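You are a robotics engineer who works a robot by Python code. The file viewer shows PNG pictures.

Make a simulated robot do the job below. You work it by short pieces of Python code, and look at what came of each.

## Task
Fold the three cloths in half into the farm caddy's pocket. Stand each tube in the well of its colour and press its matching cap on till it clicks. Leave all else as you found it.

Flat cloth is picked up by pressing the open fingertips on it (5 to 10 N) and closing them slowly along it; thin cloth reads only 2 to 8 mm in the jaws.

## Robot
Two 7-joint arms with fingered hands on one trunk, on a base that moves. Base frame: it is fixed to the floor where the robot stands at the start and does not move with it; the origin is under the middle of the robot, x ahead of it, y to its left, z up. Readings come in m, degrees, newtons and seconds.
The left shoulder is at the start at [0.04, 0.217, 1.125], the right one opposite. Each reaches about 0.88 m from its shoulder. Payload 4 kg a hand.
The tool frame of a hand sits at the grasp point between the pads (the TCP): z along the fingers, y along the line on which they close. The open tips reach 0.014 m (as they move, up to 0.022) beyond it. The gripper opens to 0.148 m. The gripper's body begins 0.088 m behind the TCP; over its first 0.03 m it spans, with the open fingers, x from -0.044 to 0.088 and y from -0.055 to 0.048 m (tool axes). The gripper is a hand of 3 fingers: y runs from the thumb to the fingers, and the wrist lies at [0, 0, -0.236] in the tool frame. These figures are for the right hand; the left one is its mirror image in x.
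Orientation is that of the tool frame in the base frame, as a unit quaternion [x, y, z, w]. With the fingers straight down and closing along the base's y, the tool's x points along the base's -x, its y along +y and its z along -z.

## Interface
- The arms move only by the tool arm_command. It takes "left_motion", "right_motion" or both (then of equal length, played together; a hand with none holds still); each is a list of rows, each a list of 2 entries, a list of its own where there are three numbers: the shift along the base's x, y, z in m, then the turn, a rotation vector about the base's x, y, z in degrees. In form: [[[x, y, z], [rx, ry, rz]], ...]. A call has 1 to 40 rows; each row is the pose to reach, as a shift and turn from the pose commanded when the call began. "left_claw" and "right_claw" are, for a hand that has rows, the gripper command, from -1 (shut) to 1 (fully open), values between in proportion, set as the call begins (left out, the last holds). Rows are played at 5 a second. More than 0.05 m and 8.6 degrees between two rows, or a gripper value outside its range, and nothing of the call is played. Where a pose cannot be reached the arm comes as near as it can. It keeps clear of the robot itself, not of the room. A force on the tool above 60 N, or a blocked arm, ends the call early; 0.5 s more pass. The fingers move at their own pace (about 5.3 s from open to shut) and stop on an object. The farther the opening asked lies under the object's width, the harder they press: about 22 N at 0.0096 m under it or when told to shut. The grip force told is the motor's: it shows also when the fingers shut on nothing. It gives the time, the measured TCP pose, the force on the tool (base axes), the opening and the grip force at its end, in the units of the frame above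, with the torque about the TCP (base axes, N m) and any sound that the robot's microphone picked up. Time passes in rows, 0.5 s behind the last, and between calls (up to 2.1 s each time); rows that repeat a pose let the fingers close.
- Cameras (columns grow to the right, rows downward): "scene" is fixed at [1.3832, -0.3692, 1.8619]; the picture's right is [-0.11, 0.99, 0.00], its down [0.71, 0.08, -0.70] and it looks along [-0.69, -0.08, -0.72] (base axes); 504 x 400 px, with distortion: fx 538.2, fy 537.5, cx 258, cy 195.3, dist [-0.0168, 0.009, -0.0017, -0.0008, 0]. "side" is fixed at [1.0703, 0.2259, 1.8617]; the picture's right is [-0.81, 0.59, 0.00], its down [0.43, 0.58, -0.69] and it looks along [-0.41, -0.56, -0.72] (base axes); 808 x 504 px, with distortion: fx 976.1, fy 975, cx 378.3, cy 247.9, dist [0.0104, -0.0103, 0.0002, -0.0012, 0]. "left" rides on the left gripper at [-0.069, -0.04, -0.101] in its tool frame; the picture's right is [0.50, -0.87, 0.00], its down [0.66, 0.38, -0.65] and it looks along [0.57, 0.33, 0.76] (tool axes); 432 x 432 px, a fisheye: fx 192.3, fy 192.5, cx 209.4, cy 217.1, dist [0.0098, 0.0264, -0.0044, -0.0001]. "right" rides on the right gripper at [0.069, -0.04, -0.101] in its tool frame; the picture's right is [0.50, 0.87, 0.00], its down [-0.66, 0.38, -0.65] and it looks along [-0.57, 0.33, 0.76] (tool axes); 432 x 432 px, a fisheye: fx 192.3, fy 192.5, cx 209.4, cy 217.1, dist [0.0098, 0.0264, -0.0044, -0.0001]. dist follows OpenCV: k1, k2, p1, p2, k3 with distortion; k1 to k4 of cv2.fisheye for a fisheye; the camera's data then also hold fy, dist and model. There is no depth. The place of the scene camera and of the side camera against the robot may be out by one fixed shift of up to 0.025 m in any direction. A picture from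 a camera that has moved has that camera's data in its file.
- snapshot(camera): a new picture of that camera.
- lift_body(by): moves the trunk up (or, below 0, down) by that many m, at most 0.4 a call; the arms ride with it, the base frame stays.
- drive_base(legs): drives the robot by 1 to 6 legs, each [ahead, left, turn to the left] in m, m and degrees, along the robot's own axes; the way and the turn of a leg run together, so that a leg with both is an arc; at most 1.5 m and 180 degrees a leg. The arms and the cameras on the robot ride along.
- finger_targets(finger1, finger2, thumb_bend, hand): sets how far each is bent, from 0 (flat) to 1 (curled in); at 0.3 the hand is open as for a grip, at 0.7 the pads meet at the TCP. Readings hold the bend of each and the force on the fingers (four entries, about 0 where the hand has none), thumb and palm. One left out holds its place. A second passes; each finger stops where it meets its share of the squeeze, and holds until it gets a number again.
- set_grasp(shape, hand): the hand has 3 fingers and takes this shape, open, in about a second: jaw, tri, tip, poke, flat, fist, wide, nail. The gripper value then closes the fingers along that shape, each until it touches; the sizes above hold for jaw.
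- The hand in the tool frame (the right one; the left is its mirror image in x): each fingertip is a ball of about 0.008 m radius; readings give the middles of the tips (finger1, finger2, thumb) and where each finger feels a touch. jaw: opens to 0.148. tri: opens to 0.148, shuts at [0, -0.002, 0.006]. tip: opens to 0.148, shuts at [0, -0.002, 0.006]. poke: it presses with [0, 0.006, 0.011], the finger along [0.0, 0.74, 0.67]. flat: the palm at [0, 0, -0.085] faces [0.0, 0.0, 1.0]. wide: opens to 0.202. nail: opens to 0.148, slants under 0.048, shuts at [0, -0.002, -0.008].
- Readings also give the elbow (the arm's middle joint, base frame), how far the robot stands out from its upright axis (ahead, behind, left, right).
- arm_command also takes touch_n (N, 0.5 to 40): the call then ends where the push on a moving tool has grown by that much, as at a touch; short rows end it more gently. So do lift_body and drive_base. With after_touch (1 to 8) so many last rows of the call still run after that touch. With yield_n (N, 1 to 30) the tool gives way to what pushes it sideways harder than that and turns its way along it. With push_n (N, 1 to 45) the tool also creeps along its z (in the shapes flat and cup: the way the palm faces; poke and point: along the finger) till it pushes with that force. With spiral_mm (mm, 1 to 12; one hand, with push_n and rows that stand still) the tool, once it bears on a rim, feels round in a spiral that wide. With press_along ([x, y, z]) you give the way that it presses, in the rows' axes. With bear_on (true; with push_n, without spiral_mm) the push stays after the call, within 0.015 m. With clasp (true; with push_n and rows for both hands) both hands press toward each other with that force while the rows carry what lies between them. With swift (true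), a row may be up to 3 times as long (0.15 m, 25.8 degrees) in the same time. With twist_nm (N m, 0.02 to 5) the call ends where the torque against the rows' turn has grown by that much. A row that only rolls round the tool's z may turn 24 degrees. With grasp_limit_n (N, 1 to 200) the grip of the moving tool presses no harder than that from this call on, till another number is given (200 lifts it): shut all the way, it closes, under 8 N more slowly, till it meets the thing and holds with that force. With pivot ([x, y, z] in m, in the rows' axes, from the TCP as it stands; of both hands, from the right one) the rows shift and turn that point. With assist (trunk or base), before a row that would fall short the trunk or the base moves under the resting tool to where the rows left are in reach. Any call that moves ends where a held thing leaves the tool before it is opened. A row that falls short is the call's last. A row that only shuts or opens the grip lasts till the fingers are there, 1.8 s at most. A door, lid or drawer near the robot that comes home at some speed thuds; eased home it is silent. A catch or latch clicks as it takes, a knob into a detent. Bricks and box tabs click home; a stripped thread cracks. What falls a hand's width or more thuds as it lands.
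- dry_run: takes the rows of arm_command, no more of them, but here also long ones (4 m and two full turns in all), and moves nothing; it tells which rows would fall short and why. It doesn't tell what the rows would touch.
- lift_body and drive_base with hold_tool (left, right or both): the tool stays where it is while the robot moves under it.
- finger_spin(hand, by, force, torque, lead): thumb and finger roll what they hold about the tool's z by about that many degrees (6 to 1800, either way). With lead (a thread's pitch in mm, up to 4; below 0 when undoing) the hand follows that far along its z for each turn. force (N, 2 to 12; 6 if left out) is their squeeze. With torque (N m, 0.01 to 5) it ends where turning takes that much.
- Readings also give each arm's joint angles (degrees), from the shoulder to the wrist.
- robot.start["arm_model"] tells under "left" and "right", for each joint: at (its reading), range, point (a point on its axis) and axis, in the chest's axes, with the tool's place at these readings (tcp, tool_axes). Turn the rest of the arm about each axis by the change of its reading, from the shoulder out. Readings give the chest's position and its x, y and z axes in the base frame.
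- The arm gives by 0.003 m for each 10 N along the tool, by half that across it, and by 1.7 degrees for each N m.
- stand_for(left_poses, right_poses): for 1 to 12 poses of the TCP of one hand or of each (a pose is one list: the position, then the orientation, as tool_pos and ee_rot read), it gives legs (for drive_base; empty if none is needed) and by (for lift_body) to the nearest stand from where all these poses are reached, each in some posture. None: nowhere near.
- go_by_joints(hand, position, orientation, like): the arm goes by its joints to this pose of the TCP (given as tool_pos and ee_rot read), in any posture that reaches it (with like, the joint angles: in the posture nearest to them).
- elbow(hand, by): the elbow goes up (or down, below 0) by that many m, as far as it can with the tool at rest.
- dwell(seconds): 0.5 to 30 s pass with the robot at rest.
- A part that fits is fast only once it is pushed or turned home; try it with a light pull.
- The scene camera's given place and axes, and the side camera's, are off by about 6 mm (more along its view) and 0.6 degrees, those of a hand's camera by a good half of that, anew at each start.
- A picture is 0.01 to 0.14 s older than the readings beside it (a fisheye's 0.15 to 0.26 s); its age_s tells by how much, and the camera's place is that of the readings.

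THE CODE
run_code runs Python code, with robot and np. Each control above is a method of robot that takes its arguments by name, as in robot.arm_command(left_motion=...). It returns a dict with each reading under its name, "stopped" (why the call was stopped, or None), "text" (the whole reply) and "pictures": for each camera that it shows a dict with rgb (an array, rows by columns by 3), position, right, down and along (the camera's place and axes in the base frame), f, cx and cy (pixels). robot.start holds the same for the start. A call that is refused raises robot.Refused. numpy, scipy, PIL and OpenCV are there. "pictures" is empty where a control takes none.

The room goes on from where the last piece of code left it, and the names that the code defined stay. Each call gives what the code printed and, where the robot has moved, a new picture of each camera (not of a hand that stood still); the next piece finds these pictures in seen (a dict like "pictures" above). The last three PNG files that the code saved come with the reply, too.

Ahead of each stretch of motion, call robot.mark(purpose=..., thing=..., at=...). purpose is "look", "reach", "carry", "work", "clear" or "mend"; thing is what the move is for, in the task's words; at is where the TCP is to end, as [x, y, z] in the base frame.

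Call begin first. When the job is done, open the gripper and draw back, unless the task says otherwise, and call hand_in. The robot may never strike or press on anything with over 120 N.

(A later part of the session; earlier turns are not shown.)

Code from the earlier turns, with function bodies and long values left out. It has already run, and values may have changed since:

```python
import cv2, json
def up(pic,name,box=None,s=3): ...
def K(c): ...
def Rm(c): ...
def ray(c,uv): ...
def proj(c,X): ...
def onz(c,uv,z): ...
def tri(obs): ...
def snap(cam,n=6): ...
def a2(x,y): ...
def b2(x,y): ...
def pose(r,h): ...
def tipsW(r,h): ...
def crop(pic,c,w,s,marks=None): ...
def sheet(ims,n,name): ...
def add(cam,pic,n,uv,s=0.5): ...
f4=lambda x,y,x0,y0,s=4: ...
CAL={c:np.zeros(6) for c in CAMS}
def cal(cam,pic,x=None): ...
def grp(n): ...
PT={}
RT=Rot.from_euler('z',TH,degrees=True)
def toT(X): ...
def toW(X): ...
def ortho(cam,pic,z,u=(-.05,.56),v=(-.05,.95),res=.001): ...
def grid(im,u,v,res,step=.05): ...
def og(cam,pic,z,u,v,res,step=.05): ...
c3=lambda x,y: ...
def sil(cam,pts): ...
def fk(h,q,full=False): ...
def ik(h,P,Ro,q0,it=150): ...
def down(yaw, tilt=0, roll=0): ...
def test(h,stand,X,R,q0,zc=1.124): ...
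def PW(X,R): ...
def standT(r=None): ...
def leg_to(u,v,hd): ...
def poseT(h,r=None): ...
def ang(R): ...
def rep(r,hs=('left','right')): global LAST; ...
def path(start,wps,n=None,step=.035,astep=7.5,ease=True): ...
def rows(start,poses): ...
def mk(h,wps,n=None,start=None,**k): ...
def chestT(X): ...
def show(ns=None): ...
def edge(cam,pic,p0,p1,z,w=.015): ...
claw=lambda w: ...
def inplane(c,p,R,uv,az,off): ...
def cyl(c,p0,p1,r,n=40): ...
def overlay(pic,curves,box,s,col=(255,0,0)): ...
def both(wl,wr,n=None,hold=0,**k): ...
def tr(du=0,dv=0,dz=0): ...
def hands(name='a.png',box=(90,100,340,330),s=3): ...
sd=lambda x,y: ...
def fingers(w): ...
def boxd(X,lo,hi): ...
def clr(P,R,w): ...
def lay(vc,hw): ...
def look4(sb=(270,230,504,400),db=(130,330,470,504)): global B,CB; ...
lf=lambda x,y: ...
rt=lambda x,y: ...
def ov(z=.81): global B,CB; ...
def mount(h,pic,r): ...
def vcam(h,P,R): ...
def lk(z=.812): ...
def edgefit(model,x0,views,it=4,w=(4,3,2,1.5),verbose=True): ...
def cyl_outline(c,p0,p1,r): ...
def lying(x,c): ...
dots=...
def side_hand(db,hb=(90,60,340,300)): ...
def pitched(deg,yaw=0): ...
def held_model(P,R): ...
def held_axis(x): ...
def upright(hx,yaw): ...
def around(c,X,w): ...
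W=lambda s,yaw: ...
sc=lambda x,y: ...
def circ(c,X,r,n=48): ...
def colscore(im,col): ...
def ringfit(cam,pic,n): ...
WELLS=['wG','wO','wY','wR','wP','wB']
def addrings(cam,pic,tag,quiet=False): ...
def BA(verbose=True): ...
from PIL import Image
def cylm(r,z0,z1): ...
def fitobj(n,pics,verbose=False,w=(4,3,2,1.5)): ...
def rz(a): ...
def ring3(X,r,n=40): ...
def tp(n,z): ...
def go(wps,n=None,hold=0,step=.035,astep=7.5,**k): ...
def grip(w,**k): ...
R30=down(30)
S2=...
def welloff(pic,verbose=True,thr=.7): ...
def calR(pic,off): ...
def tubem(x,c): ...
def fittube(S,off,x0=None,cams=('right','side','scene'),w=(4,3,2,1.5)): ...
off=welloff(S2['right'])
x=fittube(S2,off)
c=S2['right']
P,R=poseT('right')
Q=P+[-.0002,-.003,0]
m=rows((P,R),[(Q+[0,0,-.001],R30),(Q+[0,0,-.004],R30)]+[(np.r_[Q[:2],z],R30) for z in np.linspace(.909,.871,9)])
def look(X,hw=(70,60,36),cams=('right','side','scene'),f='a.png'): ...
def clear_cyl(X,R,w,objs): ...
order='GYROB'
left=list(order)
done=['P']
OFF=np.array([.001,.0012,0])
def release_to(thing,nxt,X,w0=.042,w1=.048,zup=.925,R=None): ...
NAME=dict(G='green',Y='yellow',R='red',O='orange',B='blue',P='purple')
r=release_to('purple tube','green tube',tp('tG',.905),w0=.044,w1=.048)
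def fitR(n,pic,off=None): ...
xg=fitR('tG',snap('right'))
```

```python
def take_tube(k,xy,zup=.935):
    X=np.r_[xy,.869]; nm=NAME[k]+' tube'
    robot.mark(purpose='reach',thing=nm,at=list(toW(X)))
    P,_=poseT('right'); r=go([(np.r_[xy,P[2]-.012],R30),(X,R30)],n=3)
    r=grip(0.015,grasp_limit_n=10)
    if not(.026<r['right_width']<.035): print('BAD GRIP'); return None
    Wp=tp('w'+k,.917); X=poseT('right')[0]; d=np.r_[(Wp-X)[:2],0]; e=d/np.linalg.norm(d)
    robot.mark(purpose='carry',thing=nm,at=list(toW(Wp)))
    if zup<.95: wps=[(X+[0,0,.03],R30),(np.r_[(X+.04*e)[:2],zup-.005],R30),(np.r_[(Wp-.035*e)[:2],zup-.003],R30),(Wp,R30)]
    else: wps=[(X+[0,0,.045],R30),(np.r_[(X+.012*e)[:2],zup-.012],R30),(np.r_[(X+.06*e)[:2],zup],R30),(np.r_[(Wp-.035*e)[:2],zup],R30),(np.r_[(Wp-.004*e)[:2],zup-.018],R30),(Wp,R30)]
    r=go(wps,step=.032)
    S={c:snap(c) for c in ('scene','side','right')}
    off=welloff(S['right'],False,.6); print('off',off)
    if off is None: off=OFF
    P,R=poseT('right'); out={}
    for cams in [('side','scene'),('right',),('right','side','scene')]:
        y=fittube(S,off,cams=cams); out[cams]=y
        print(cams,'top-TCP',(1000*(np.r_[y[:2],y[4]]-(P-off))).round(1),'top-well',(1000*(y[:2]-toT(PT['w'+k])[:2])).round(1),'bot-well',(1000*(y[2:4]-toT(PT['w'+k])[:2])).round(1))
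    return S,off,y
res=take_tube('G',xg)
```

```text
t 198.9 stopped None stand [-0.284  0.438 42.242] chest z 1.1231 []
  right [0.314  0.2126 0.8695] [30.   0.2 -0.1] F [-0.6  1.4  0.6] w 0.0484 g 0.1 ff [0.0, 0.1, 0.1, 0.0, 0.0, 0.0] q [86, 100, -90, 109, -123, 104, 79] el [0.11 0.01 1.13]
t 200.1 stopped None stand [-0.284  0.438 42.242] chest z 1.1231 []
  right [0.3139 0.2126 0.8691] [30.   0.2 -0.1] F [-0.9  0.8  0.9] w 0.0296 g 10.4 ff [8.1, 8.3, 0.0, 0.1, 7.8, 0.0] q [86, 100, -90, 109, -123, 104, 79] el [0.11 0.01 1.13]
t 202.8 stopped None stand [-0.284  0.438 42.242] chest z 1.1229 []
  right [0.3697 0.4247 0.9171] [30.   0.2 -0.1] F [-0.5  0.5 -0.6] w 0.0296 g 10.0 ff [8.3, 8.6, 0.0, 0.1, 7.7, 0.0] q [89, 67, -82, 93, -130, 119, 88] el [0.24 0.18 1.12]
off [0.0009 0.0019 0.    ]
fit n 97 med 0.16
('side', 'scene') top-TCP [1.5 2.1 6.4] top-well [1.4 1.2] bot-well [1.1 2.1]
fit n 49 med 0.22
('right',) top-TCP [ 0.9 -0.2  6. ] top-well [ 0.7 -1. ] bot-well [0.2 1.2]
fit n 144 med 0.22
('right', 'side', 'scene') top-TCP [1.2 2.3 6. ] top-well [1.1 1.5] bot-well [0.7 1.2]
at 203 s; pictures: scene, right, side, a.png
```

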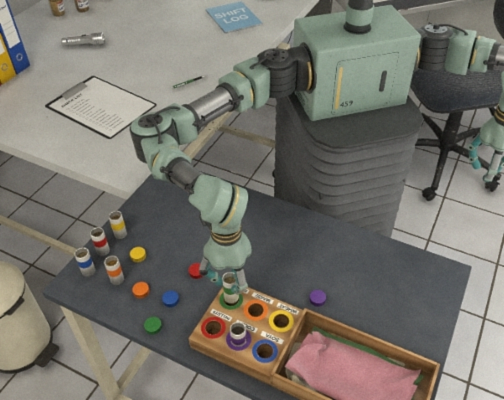

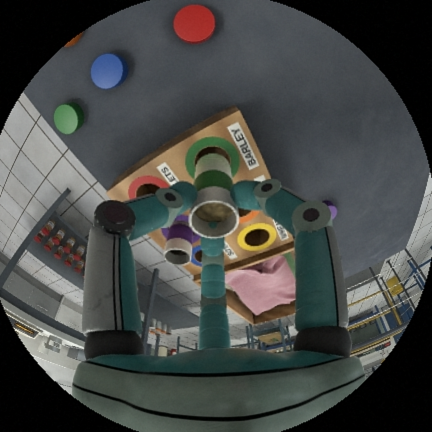

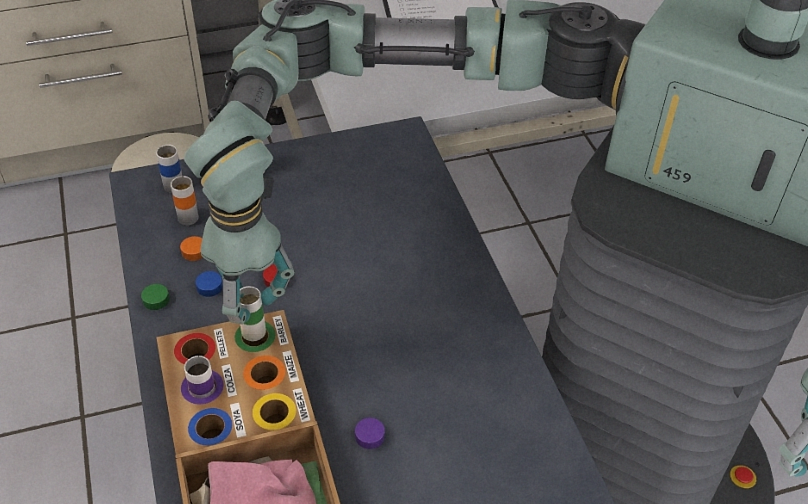

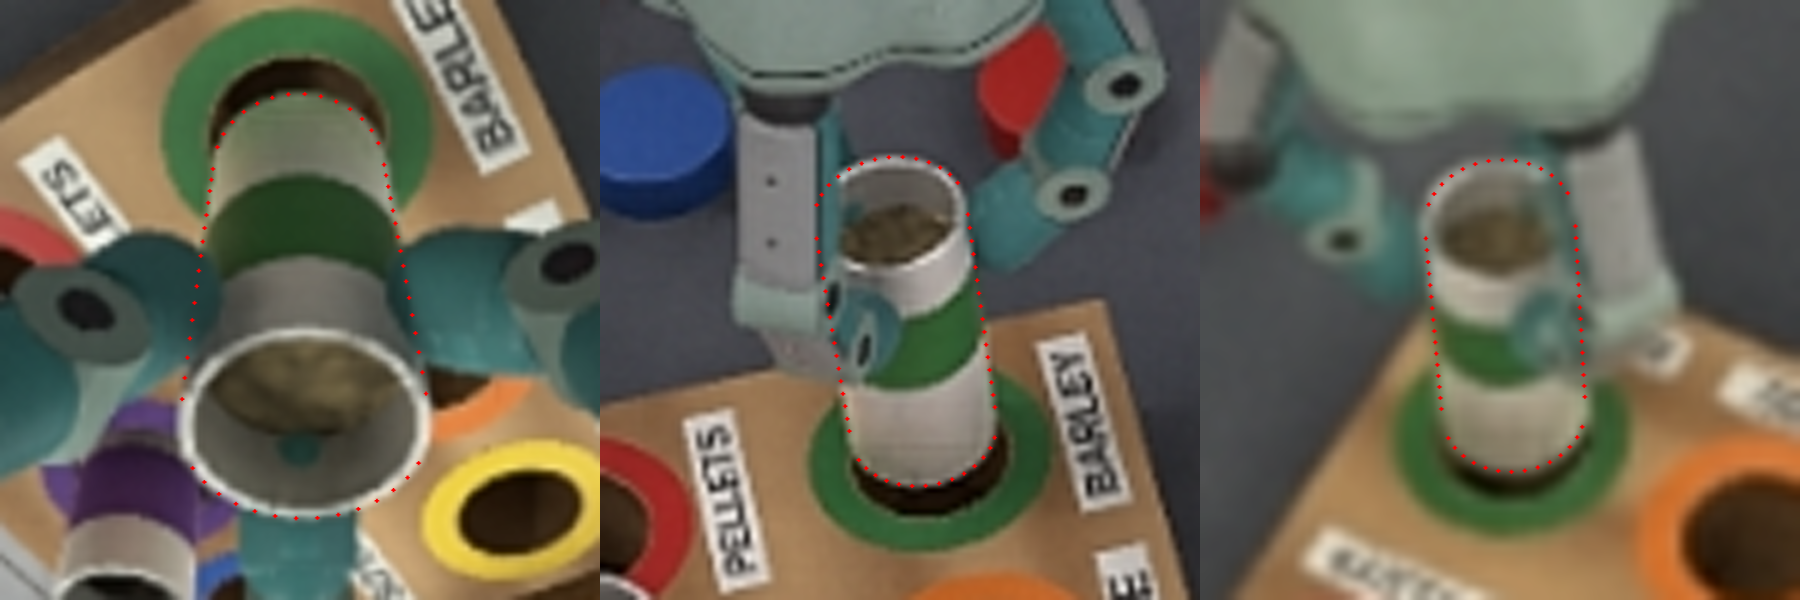

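```python
def insert(k,d):
    P,R=poseT('right'); Q=P+[d[0],d[1],0]
    robot.mark(purpose='carry',thing=NAME[k]+' tube',at=list(toW([Q[0],Q[1],.875])))
    m=rows((P,R),[(Q+[0,0,-.003],R30)]+[(np.r_[Q[:2],z],R30) for z in np.linspace(.909,.872,8)])
    r=rep(robot.arm_command(right_motion=m,touch_n=4),('right',)); return poseT('right')[0][2]<.8775
OFF=np.array([.0,.0,0])
if insert('G',[-.001,-.0015]):
    r=release_to('green tube','yellow tube',tp('tY',.905),w0=.044,w1=.048)
    xy=fitR('tY',snap('right'))
```

```text
t 205.4 stopped stopped in row 9 (right hand): the force on the tool changed by as much as was asked; the commanded pose now lies on the row's line, as far along as the tool got stand [-0.284  0.438 42.242] chest z 1.1229 []
  right [0.3693 0.424  0.8761] [30.  -0.1  0.5] F [-0.5  0.5  1.5] w 0.03 g 10.4 ff [7.8, 9.0, 0.0, 0.0, 8.4, 0.0] q [82, 68, -81, 94, -129, 112, 92] el [0.23 0.17 1.11]
t 206.7 stopped None stand [-0.284  0.438 42.242] chest z 1.1229 []
  right [0.3691 0.4238 0.8761] [30.  -0.1  0.5] F [-0.3  0.6  0.8] w 0.0437 g 0.1 ff [0.0, 0.0, 0.0, 0.0, 0.1, 0.0] q [82, 68, -81, 94, -129, 112, 92] el [0.23 0.17 1.11]
t 210.1 stopped None stand [-0.284  0.438 42.242] chest z 1.1234 []
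  right [0.3001 0.0597 0.9052] [30.  0.  0.] F [-0.1  1.5  0.4] w 0.048 g 0.0 ff [0.2, 0.0, 0.1, 0.0, 0.1, 0.1] q [89, 114, -86, 97, -127, 114, 48] el [ 0.03 -0.03  1.13]
fit n 60 med 0.21
tY seen - map [ 0.1 -1. ]
at 210 s; pictures: scene, right, side, b.png
```

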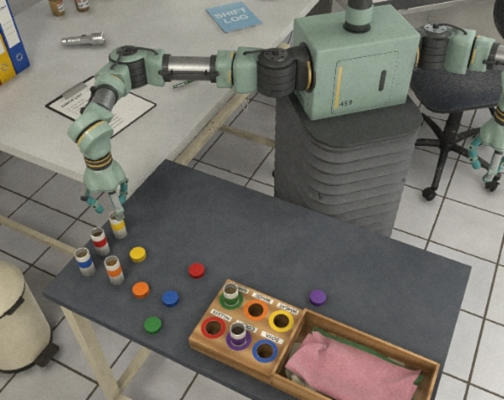

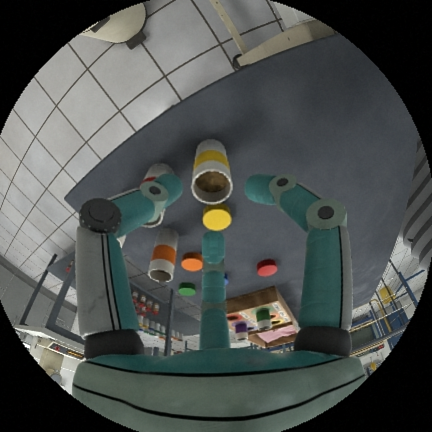

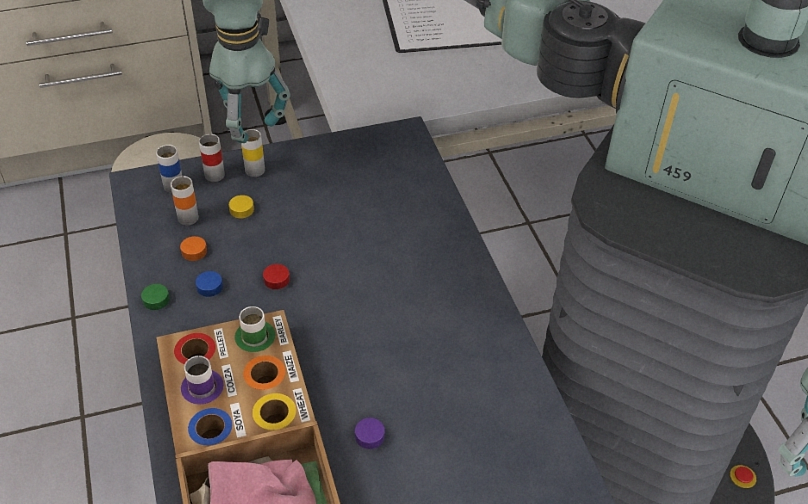

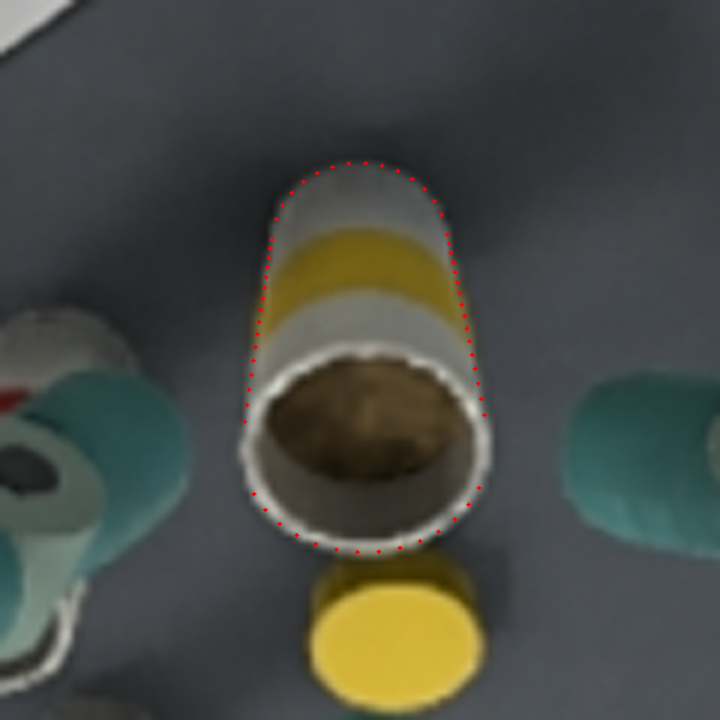

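```python
res=take_tube('Y',xy,zup=.97)
```

```text
t 211.2 stopped None stand [-0.284  0.438 42.242] chest z 1.1234 []
  right [0.3007 0.0594 0.8686] [30.  0.  0.] F [-0.3  0.3  0.7] w 0.048 g 0.0 ff [0.0, 0.0, 0.0, 0.0, 0.0, 0.0] q [92, 114, -94, 97, -125, 106, 52] el [ 0.03 -0.03  1.12]
t 212.3 stopped None stand [-0.284  0.438 42.242] chest z 1.1234 []
  right [0.3005 0.0594 0.8683] [30.  0.  0.] F [-0.2  1.   0.7] w 0.0285 g 9.8 ff [9.5, 9.0, 0.0, 0.0, 9.6, 0.0] q [92, 114, -94, 97, -125, 106, 52] el [ 0.03 -0.03  1.12]
t 217.4 stopped None stand [-0.284  0.438 42.242] chest z 1.1246 []
  right [0.3683 0.5479 0.9179] [30.   0.  -0.1] F [-0.1  0.9 -0.1] w 0.0285 g 9.7 ff [9.3, 9.0, 0.0, 0.0, 9.8, 0.0] q [84, 49, -74, 81, -140, 126, 89] el [0.26 0.29 1.11]
off [-0.0001  0.0015  0.    ]
fit n 101 med 0.15
('side', 'scene') top-TCP [-0.2  1.9  6.8] top-well [-0.9  0.5] bot-well [-0.5 -0.4]
fit n 48 med 0.26
('right',) top-TCP [ 7.2 14.8 -5.5] top-well [ 6.4 13.4] bot-well [1.5 3.1]
fit n 149 med 0.16
('right', 'side', 'scene') top-TCP [-0.7  1.6  6.7] top-well [-1.4  0.2] bot-well [-0.2 -0.3]
at 217 s; pictures: scene, right, side, a.png
```

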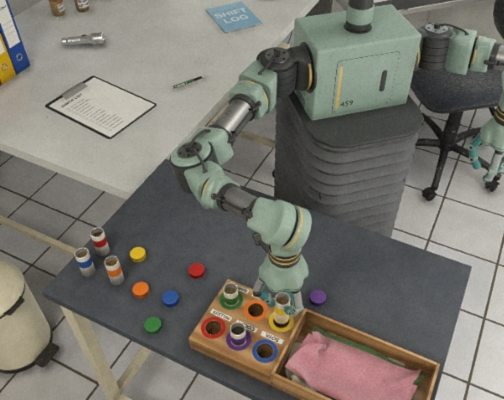

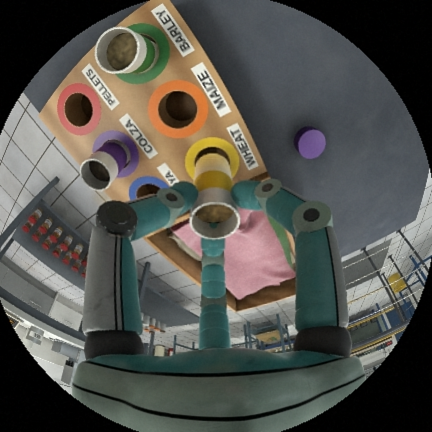

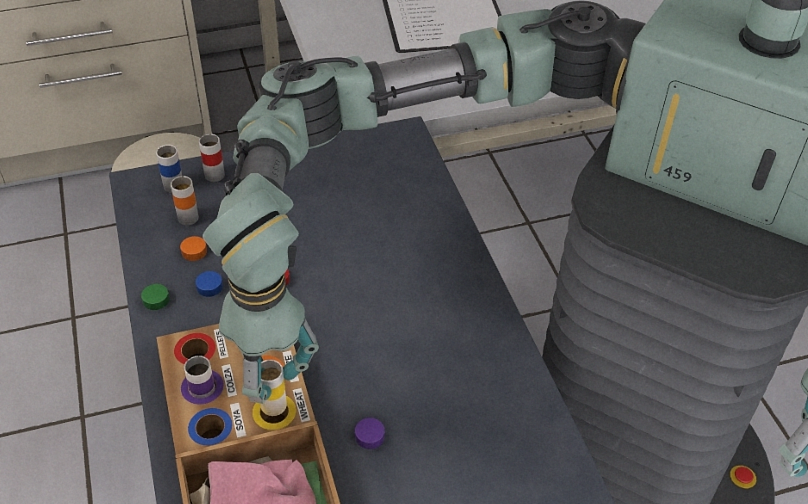

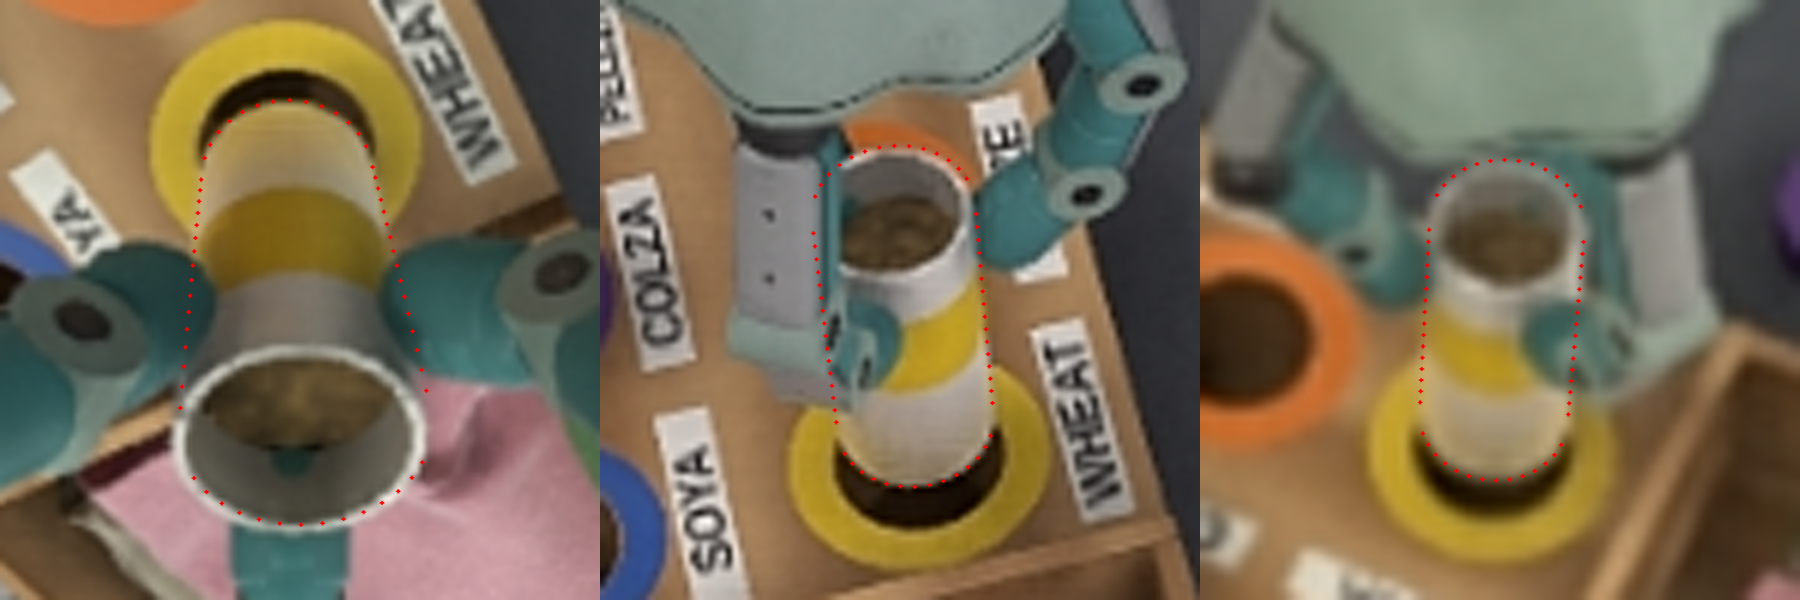

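```python
if insert('Y',[.0006,.0001]):
    r=release_to('yellow tube','red tube',tp('tR',.905),w0=.044,w1=.048,zup=.93)
    xy=fitR('tR',snap('right'))
```

```text
t 220.2 stopped stopped in row 9 (right hand): the force on the tool changed by as much as was asked; the commanded pose now lies on the row's line, as far along as the tool got stand [-0.284  0.438 42.242] chest z 1.1246 []
  right [0.3698 0.5478 0.875 ] [30.   0.  -0.1] F [-0.4  1.1  1. ] w 0.0289 g 9.9 ff [9.5, 8.6, 0.0, 0.0, 9.9, 0.1] q [78, 49, -72, 81, -140, 121, 91] el [0.26 0.29 1.08]
t 221.3 stopped None stand [-0.284  0.438 42.242] chest z 1.1246 []
  right [0.3698 0.5476 0.8751] [30.   0.  -0.1] F [-0.3  0.9  1.2] w 0.0433 g 0.0 ff [0.0, 0.0, 0.1, 0.1, 0.0, 0.0] q [78, 49, -72, 81, -140, 121, 91] el [0.25 0.29 1.08]
t 225.5 stopped None stand [-0.284  0.438 42.242] chest z 1.1277 []
  right [0.3633 0.0532 0.9043] [30.  0.  0.] F [-0.1  1.5  0.3] w 0.048 g 0.1 ff [0.1, 0.1, 0.1, 0.1, 0.0, 0.1] q [82, 105, -83, 81, -123, 109, 43] el [ 0.09 -0.01  1.14]
fit n 56 med 0.23
tR seen - map [ 0.7 -2.8]
at 226 s; pictures: scene, right, side, b.png
```

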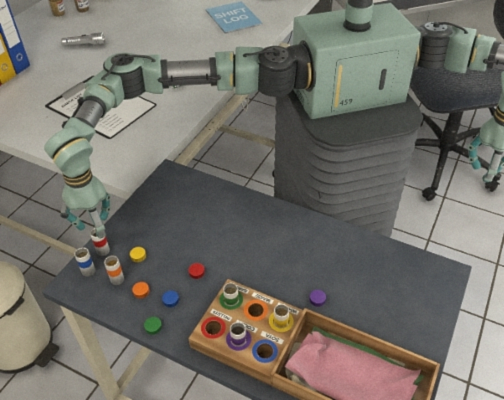

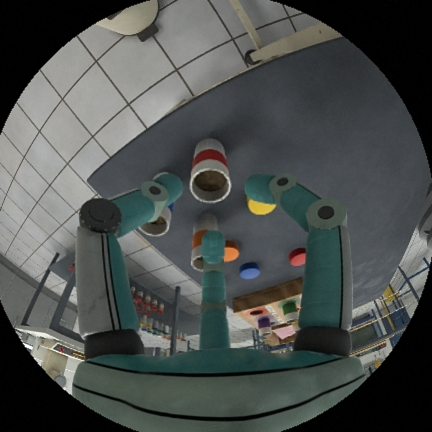

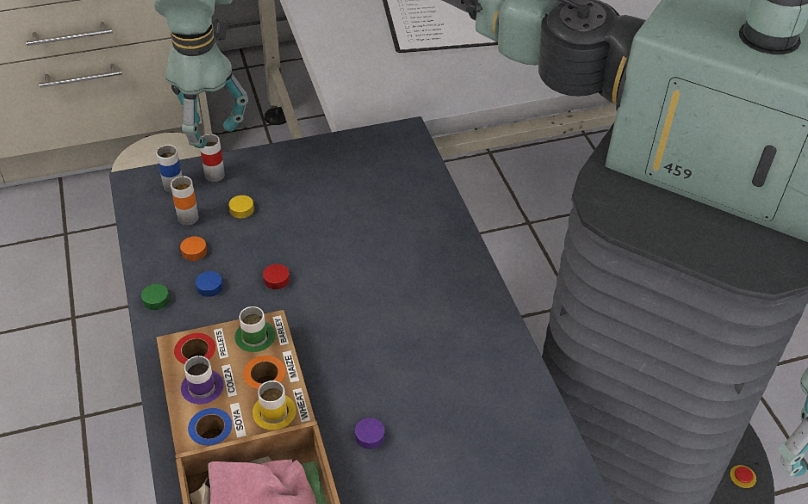

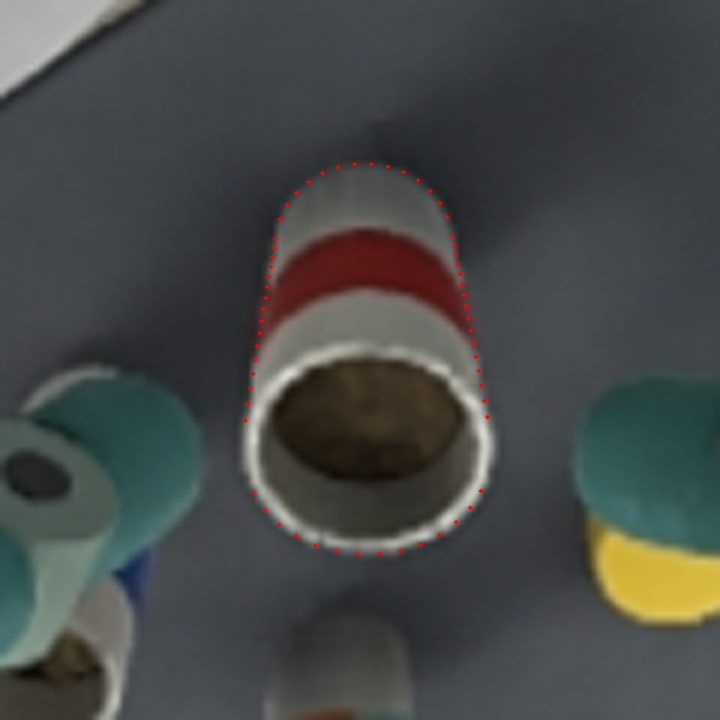

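```python
res=take_tube('R',xy,zup=.965)
```

```text
t 226.7 stopped None stand [-0.284  0.438 42.242] chest z 1.1277 []
  right [0.3649 0.0509 0.8692] [30.  0.  0.] F [0.1 0.6 1. ] w 0.048 g 0.0 ff [0.0, 0.1, 0.0, 0.1, 0.0, 0.1] q [83, 105, -90, 80, -118, 101, 46] el [ 0.09 -0.    1.14]
t 227.9 stopped None stand [-0.284  0.438 42.242] chest z 1.1277 []
  right [0.3646 0.051  0.8691] [30.  0.  0.] F [0.3 0.6 0.2] w 0.0277 g 10.3 ff [8.5, 9.2, 0.1, 0.1, 9.1, 0.0] q [83, 105, -90, 80, -118, 101, 46] el [ 0.09 -0.    1.14]
t 232.1 stopped None stand [-0.284  0.438 42.242] chest z 1.1239 []
  right [0.4492 0.4235 0.917 ] [30.   0.  -0.1] F [-1.   0.9 -0.3] w 0.0269 g 10.0 ff [9.0, 8.9, 0.0, 0.1, 8.2, 0.0] q [84, 59, -73, 69, -140, 124, 68] el [0.25 0.23 1.11]
off [-0.0001 -0.0001  0.    ]
fit n 97 med 0.12
('side', 'scene') top-TCP [ 0.1 -0.   5. ] top-well [0.6 0.1] bot-well [0.8 0.3]
fit n 44 med 0.28
('right',) top-TCP [-0.6  2.9  4.8] top-well [-0.   3.1] bot-well [1.  3.1]
fit n 125 med 0.2
('right', 'side', 'scene') top-TCP [-0.1  2.   7.3] top-well [0.4 2.2] bot-well [0.7 2.2]
at 232 s; pictures: scene, right, side, a.png
```

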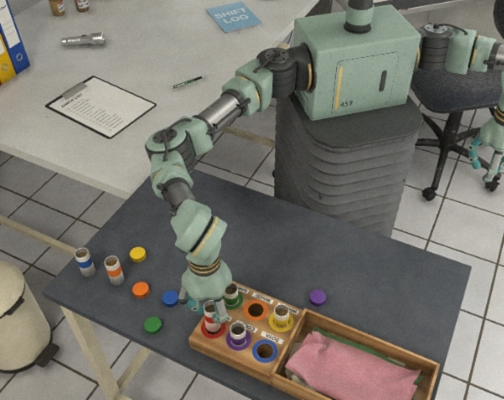

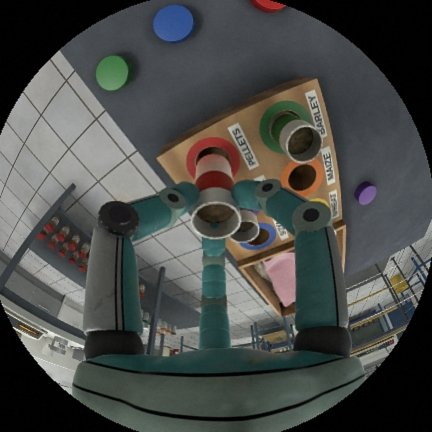

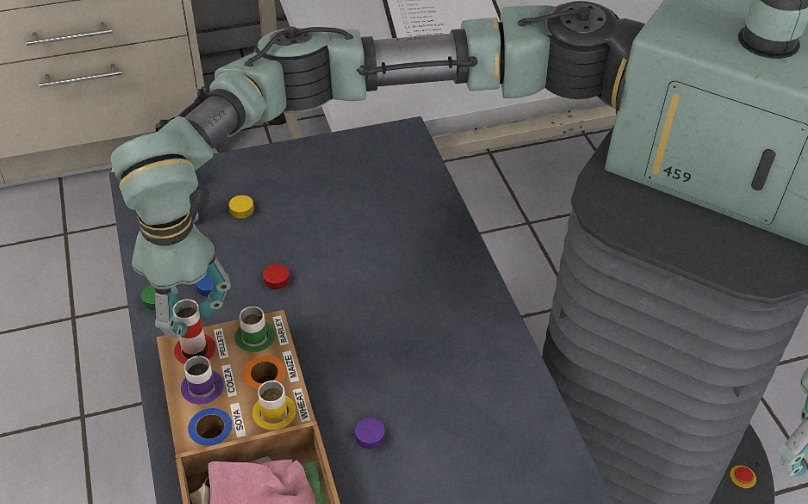

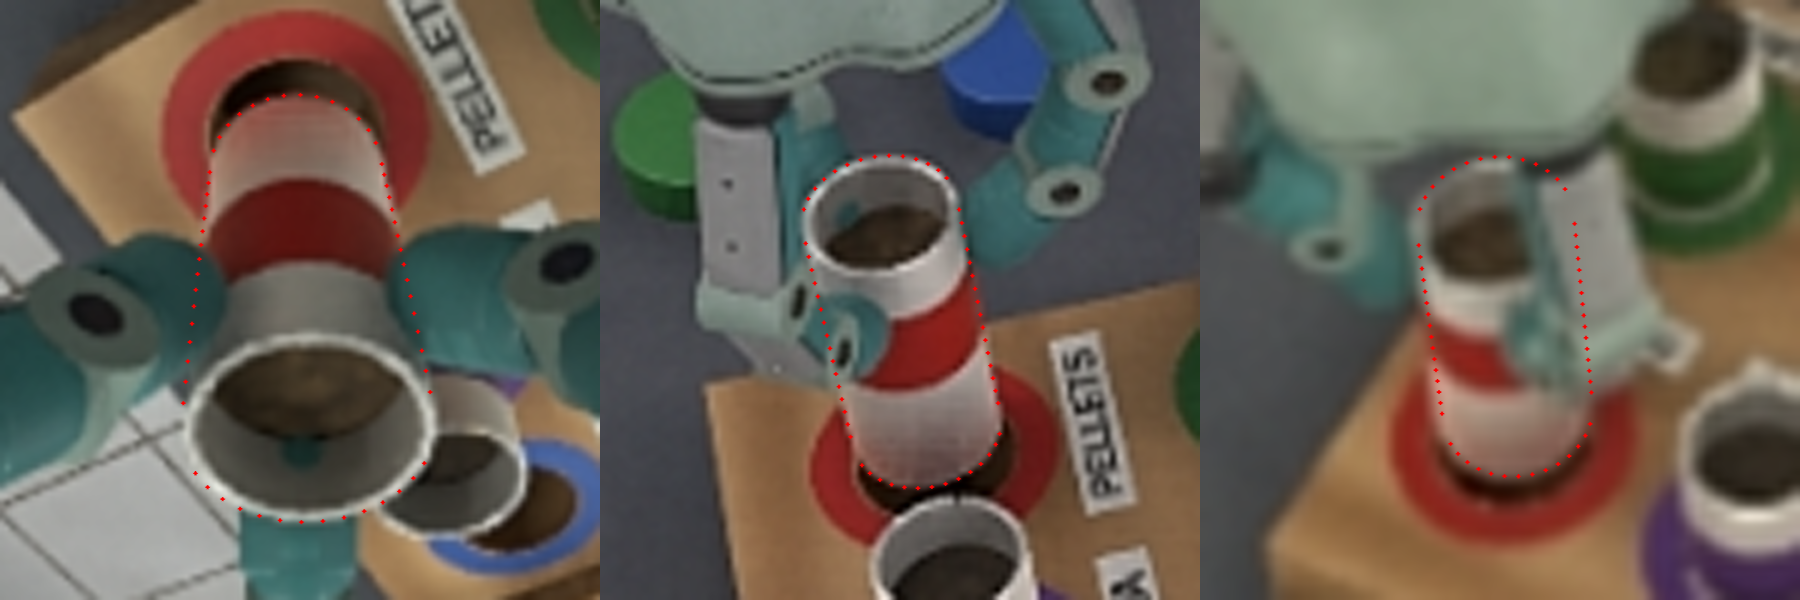

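```python
if insert('R',[-.0006,-.0009]):
    r=release_to('red tube','orange tube',tp('tO',.905)+[.0005,-.001,0],w0=.043,w1=.048,zup=.925)
    xy=fitR('tO',snap('right'))
```

```text
t 234.8 stopped stopped in row 9 (right hand): the force on the tool changed by as much as was asked; the commanded pose now lies on the row's line, as far along as the tool got stand [-0.284  0.438 42.242] chest z 1.1239 []
  right [0.4485 0.4226 0.8761] [30.  0.  0.] F [-0.6  0.7  1.5] w 0.0273 g 10.2 ff [9.9, 9.9, 0.0, 0.0, 8.2, 0.1] q [78, 59, -71, 70, -139, 118, 71] el [0.25 0.22 1.09]
t 236.0 stopped None stand [-0.284  0.438 42.242] chest z 1.1239 []
  right [0.4485 0.4228 0.8761] [30.  0.  0.] F [-0.6  0.8  0.8] w 0.0433 g 0.0 ff [0.0, 0.0, 0.1, 0.0, 0.0, 0.1] q [78, 59, -71, 70, -139, 118, 71] el [0.25 0.22 1.09]
t 238.8 stopped None stand [-0.284  0.438 42.242] chest z 1.1239 []
  right [0.4201 0.1371 0.905 ] [30.  0.  0.] F [-0.8  0.9  0.1] w 0.0488 g 0.2 ff [0.1, 0.0, 0.1, 0.0, 0.1, 0.0] q [78, 92, -75, 74, -128, 114, 48] el [0.15 0.05 1.13]
fit n 55 med 0.18
tO seen - map [ 0.7 -2.3]
at 239 s; pictures: scene, right, side, b.png
```

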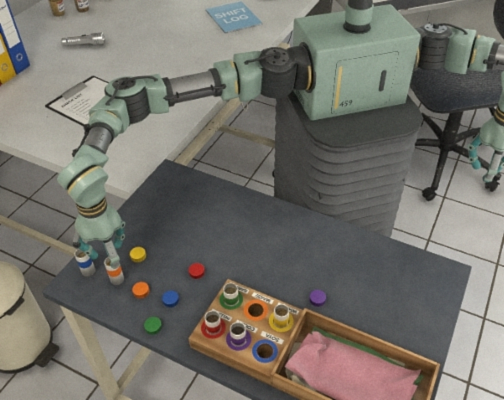

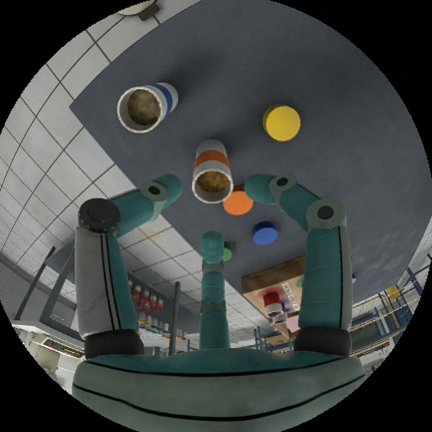

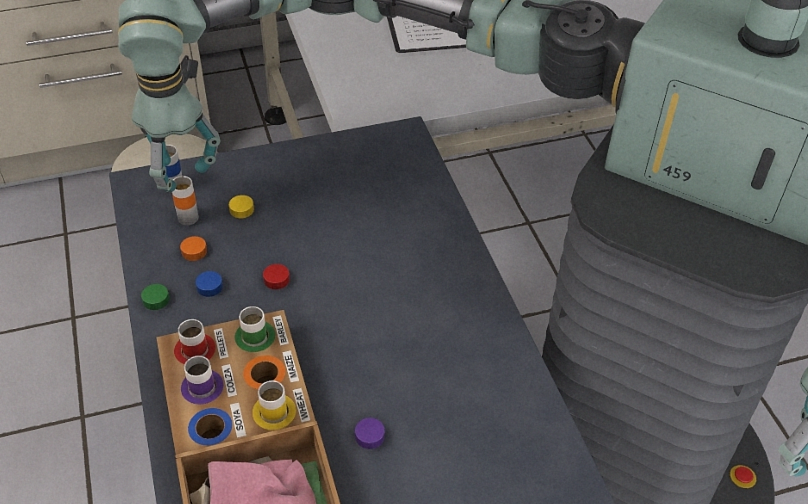

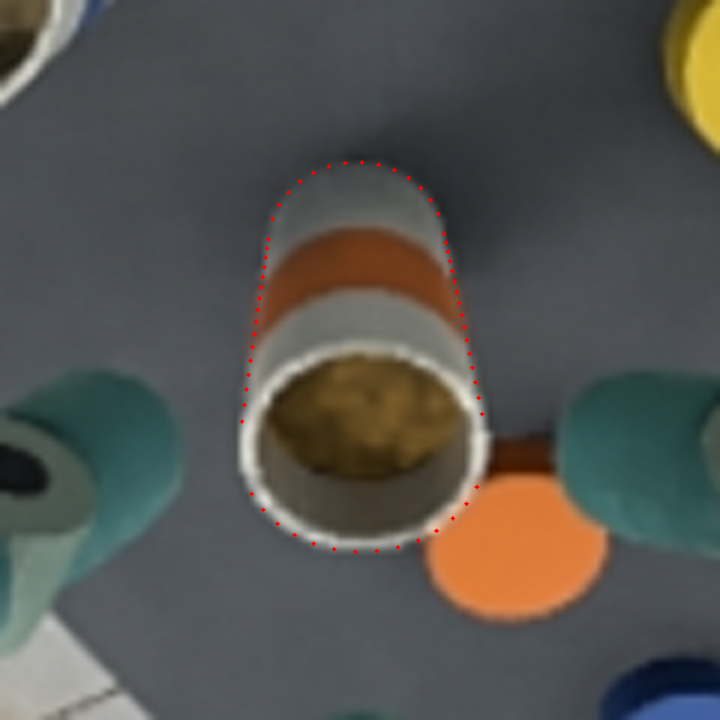

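```python
res=take_tube('O',xy,zup=.97)
```

```text
t 240.2 stopped None stand [-0.284  0.438 42.242] chest z 1.1239 []
  right [0.4192 0.1369 0.8689] [30.  0.  0.] F [0.1 0.4 0.7] w 0.0488 g 0.0 ff [0.1, 0.1, 0.1, 0.0, 0.0, 0.0] q [74, 92, -78, 74, -121, 104, 52] el [0.15 0.05 1.13]
t 241.2 stopped None stand [-0.284  0.438 42.242] chest z 1.1239 []
  right [0.4196 0.137  0.8684] [30.  0.  0.] F [0.3 0.3 0.5] w 0.0269 g 9.8 ff [8.6, 8.5, 0.0, 0.0, 8.1, 0.0] q [74, 92, -78, 74, -121, 104, 52] el [0.15 0.05 1.13]
t 245.2 stopped None stand [-0.284  0.438 42.242] chest z 1.1239 []
  right [0.3686 0.4858 0.9177] [29.9 -0.2  0.3] F [0.1 0.9 0.6] w 0.0281 g 10.1 ff [8.0, 9.0, 0.0, 0.0, 8.6, 0.0] q [81, 58, -70, 88, -141, 128, 86] el [0.25 0.23 1.1 ]
off None
fit n 100 med 0.13
('side', 'scene') top-TCP [0.4 1.  6.2] top-well [-0.1  1.1] bot-well [-0.1  0.5]
fit n 50 med 0.15
('right',) top-TCP [1.8 4.  6. ] top-well [1.3 4.1] bot-well [-0.3  2.1]
fit n 143 med 0.23
('right', 'side', 'scene') top-TCP [0.9 2.1 7.5] top-well [0.5 2.2] bot-well [-0.2  1.5]
at 245 s; pictures: scene, right, side, a.png
```

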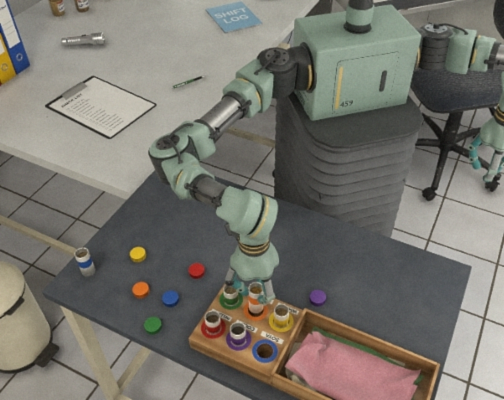

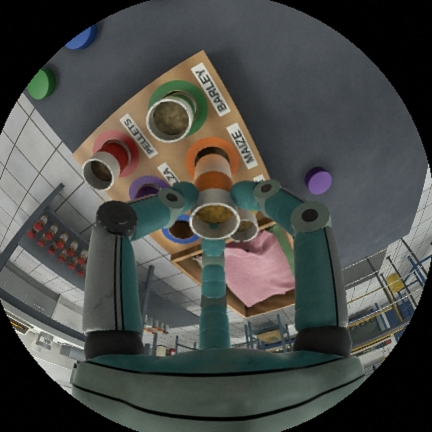

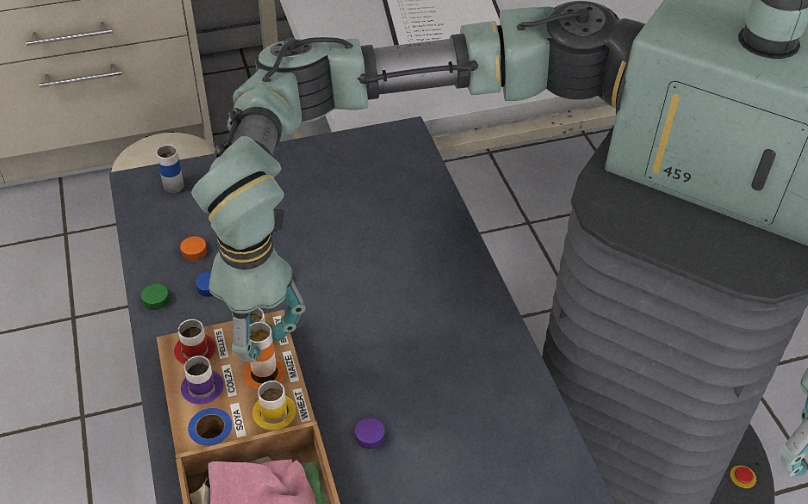

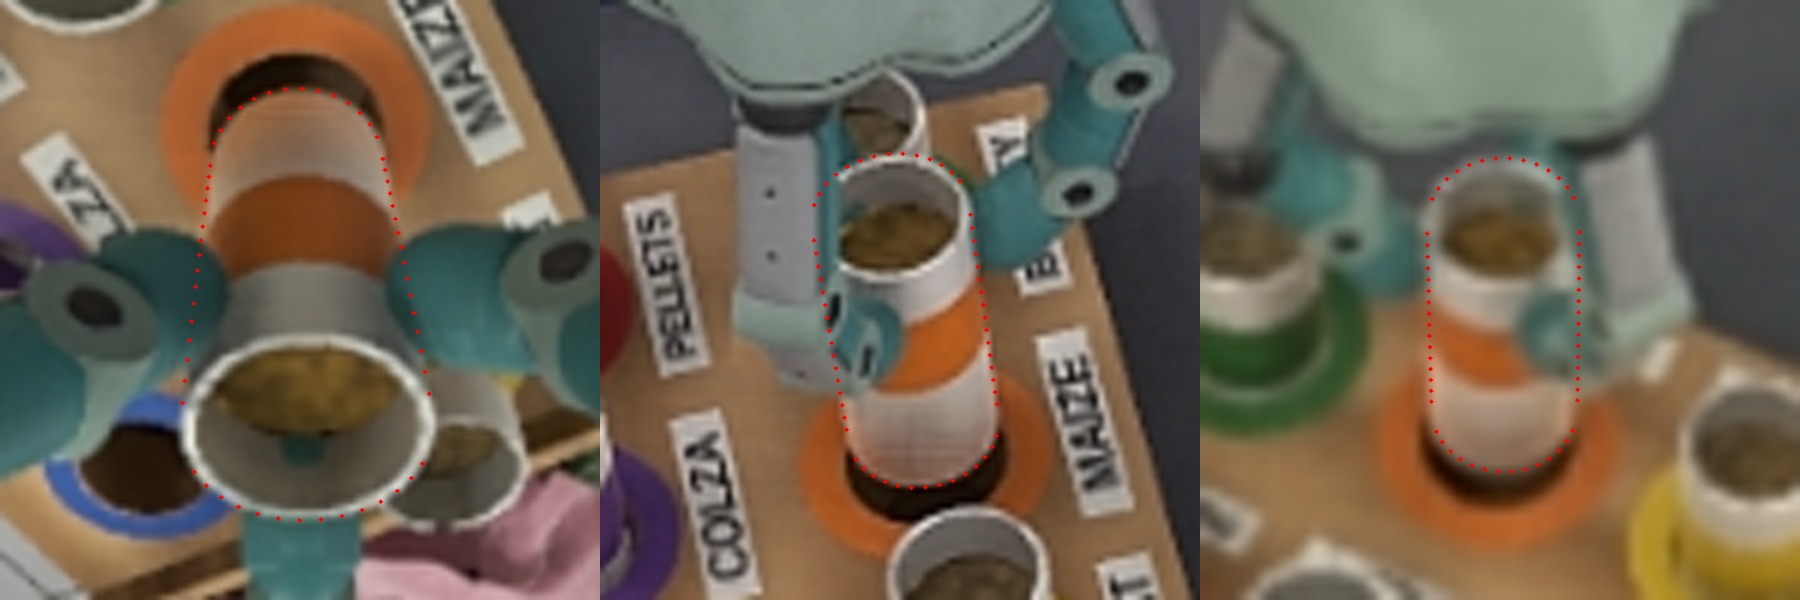

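```python
if insert('O',[.0001,-.0005]):
    r=release_to('orange tube','blue tube',tp('tB',.905)+[.0007,-.002,0],w0=.043,w1=.048,zup=.93)
    xy=fitR('tB',snap('right'))
```

```text
t 248.0 stopped stopped in row 9 (right hand): the force on the tool changed by as much as was asked; the commanded pose now lies on the row's line, as far along as the tool got stand [-0.284  0.438 42.242] chest z 1.1239 []
  right [0.3689 0.4851 0.8759] [30.  -0.2 -0.2] F [-0.2  0.2  0.9] w 0.0285 g 9.8 ff [8.2, 9.6, 0.0, 0.0, 8.6, 0.1] q [75, 58, -68, 88, -141, 122, 89] el [0.25 0.23 1.08]
t 249.4 stopped None stand [-0.284  0.438 42.242] chest z 1.1239 []
  right [0.369  0.485  0.8759] [29.9 -0.2 -0.2] F [0.5 0.5 0.5] w 0.0429 g 0.1 ff [0.0, 0.0, 0.0, 0.1, 0.1, 0.1] q [75, 58, -68, 88, -141, 122, 89] el [0.25 0.23 1.08]
t 253.2 stopped None stand [-0.284  0.438 42.242] chest z 1.1239 []
  right [0.4316 0.0594 0.9048] [30.   0.2  0.1] F [-0.6  1.1  0.3] w 0.0476 g 0.0 ff [0.1, 0.0, 0.1, 0.0, 0.0, 0.0] q [74, 93, -72, 60, -128, 113, 32] el [0.15 0.04 1.13]
fit n 55 med 0.3
tB seen - map [ 0.8 -4.6]
at 253 s; pictures: scene, right, side, b.png
```

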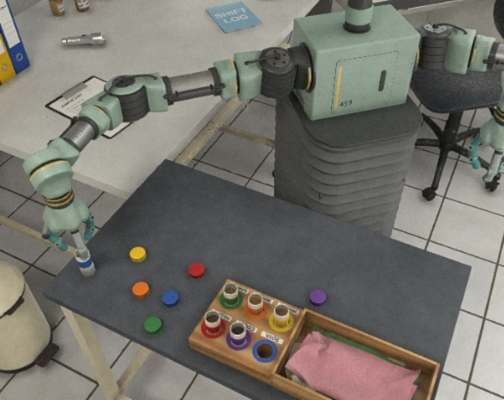

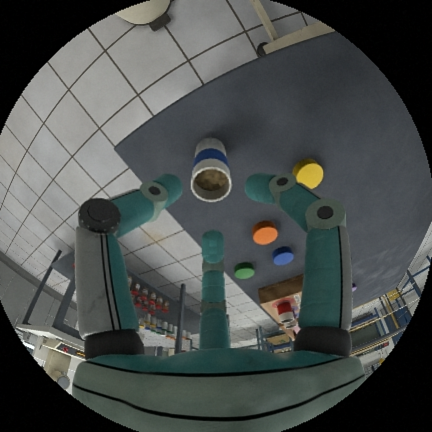

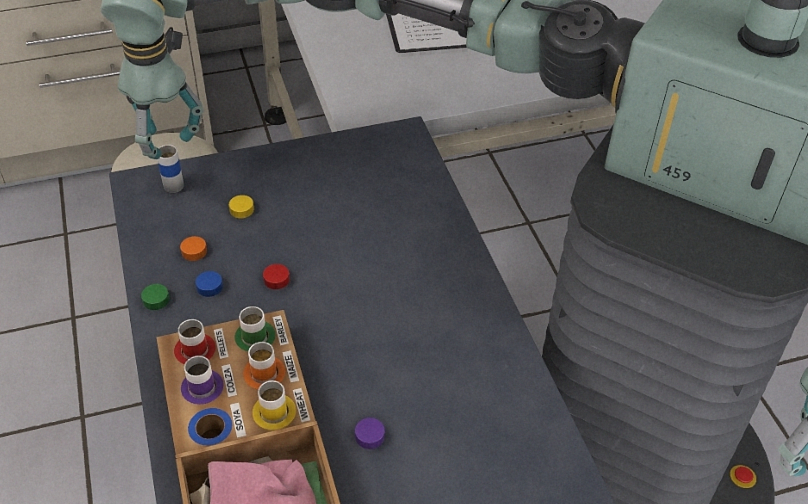

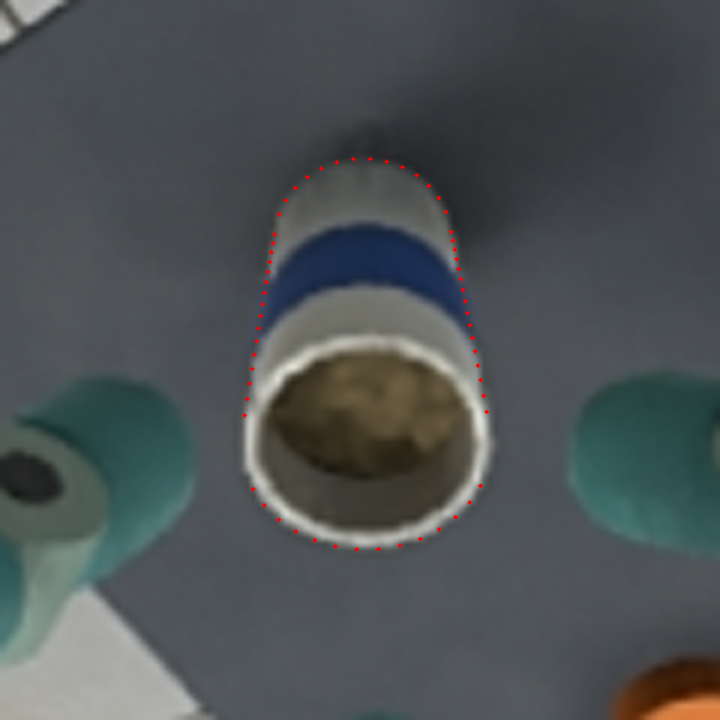

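```python
res=take_tube('B',xy,zup=.97)
```

```text
t 254.3 stopped None stand [-0.284  0.438 42.242] chest z 1.1239 []
  right [0.4318 0.0572 0.8684] [30.   0.  -0.1] F [-1.   0.9  0.2] w 0.0476 g 0.0 ff [0.1, 0.1, 0.0, 0.0, 0.1, 0.0] q [70, 92, -76, 59, -118, 103, 37] el [0.15 0.04 1.13]
t 255.4 stopped None stand [-0.284  0.438 42.242] chest z 1.1239 []
  right [0.4318 0.0572 0.868 ] [30.   0.  -0.1] F [-0.8  0.8  0. ] w 0.0316 g 9.5 ff [7.7, 7.7, 0.0, 0.0, 6.7, 0.0] q [70, 92, -76, 59, -118, 103, 37] el [0.15 0.04 1.13]
t 261.1 stopped None stand [-0.284  0.438 42.242] chest z 1.124 []
  right [0.4493 0.5472 0.9174] [30.   0.  -0.1] F [-0.4  0.5 -0.2] w 0.032 g 9.5 ff [7.9, 8.1, 0.0, 0.1, 6.4, 0.1] q [88, 41, -78, 53, -139, 121, 72] el [0.26 0.34 1.12]
off [0.0001 0.0003 0.    ]
fit n 91 med 0.18
('side', 'scene') top-TCP [0.6 0.5 8.4] top-well [0.7 0. ] bot-well [1.  1.4]
fit n 44 med 0.3
('right',) top-TCP [ 5.8 11.5 -2.1] top-well [ 6. 11.] bot-well [2.8 5.3]
fit n 131 med 0.26
('right', 'side', 'scene') top-TCP [ 0.5 -0.3  8. ] top-well [ 0.6 -0.8] bot-well [0.9 2.2]
at 261 s; pictures: scene, right, side, a.png
```

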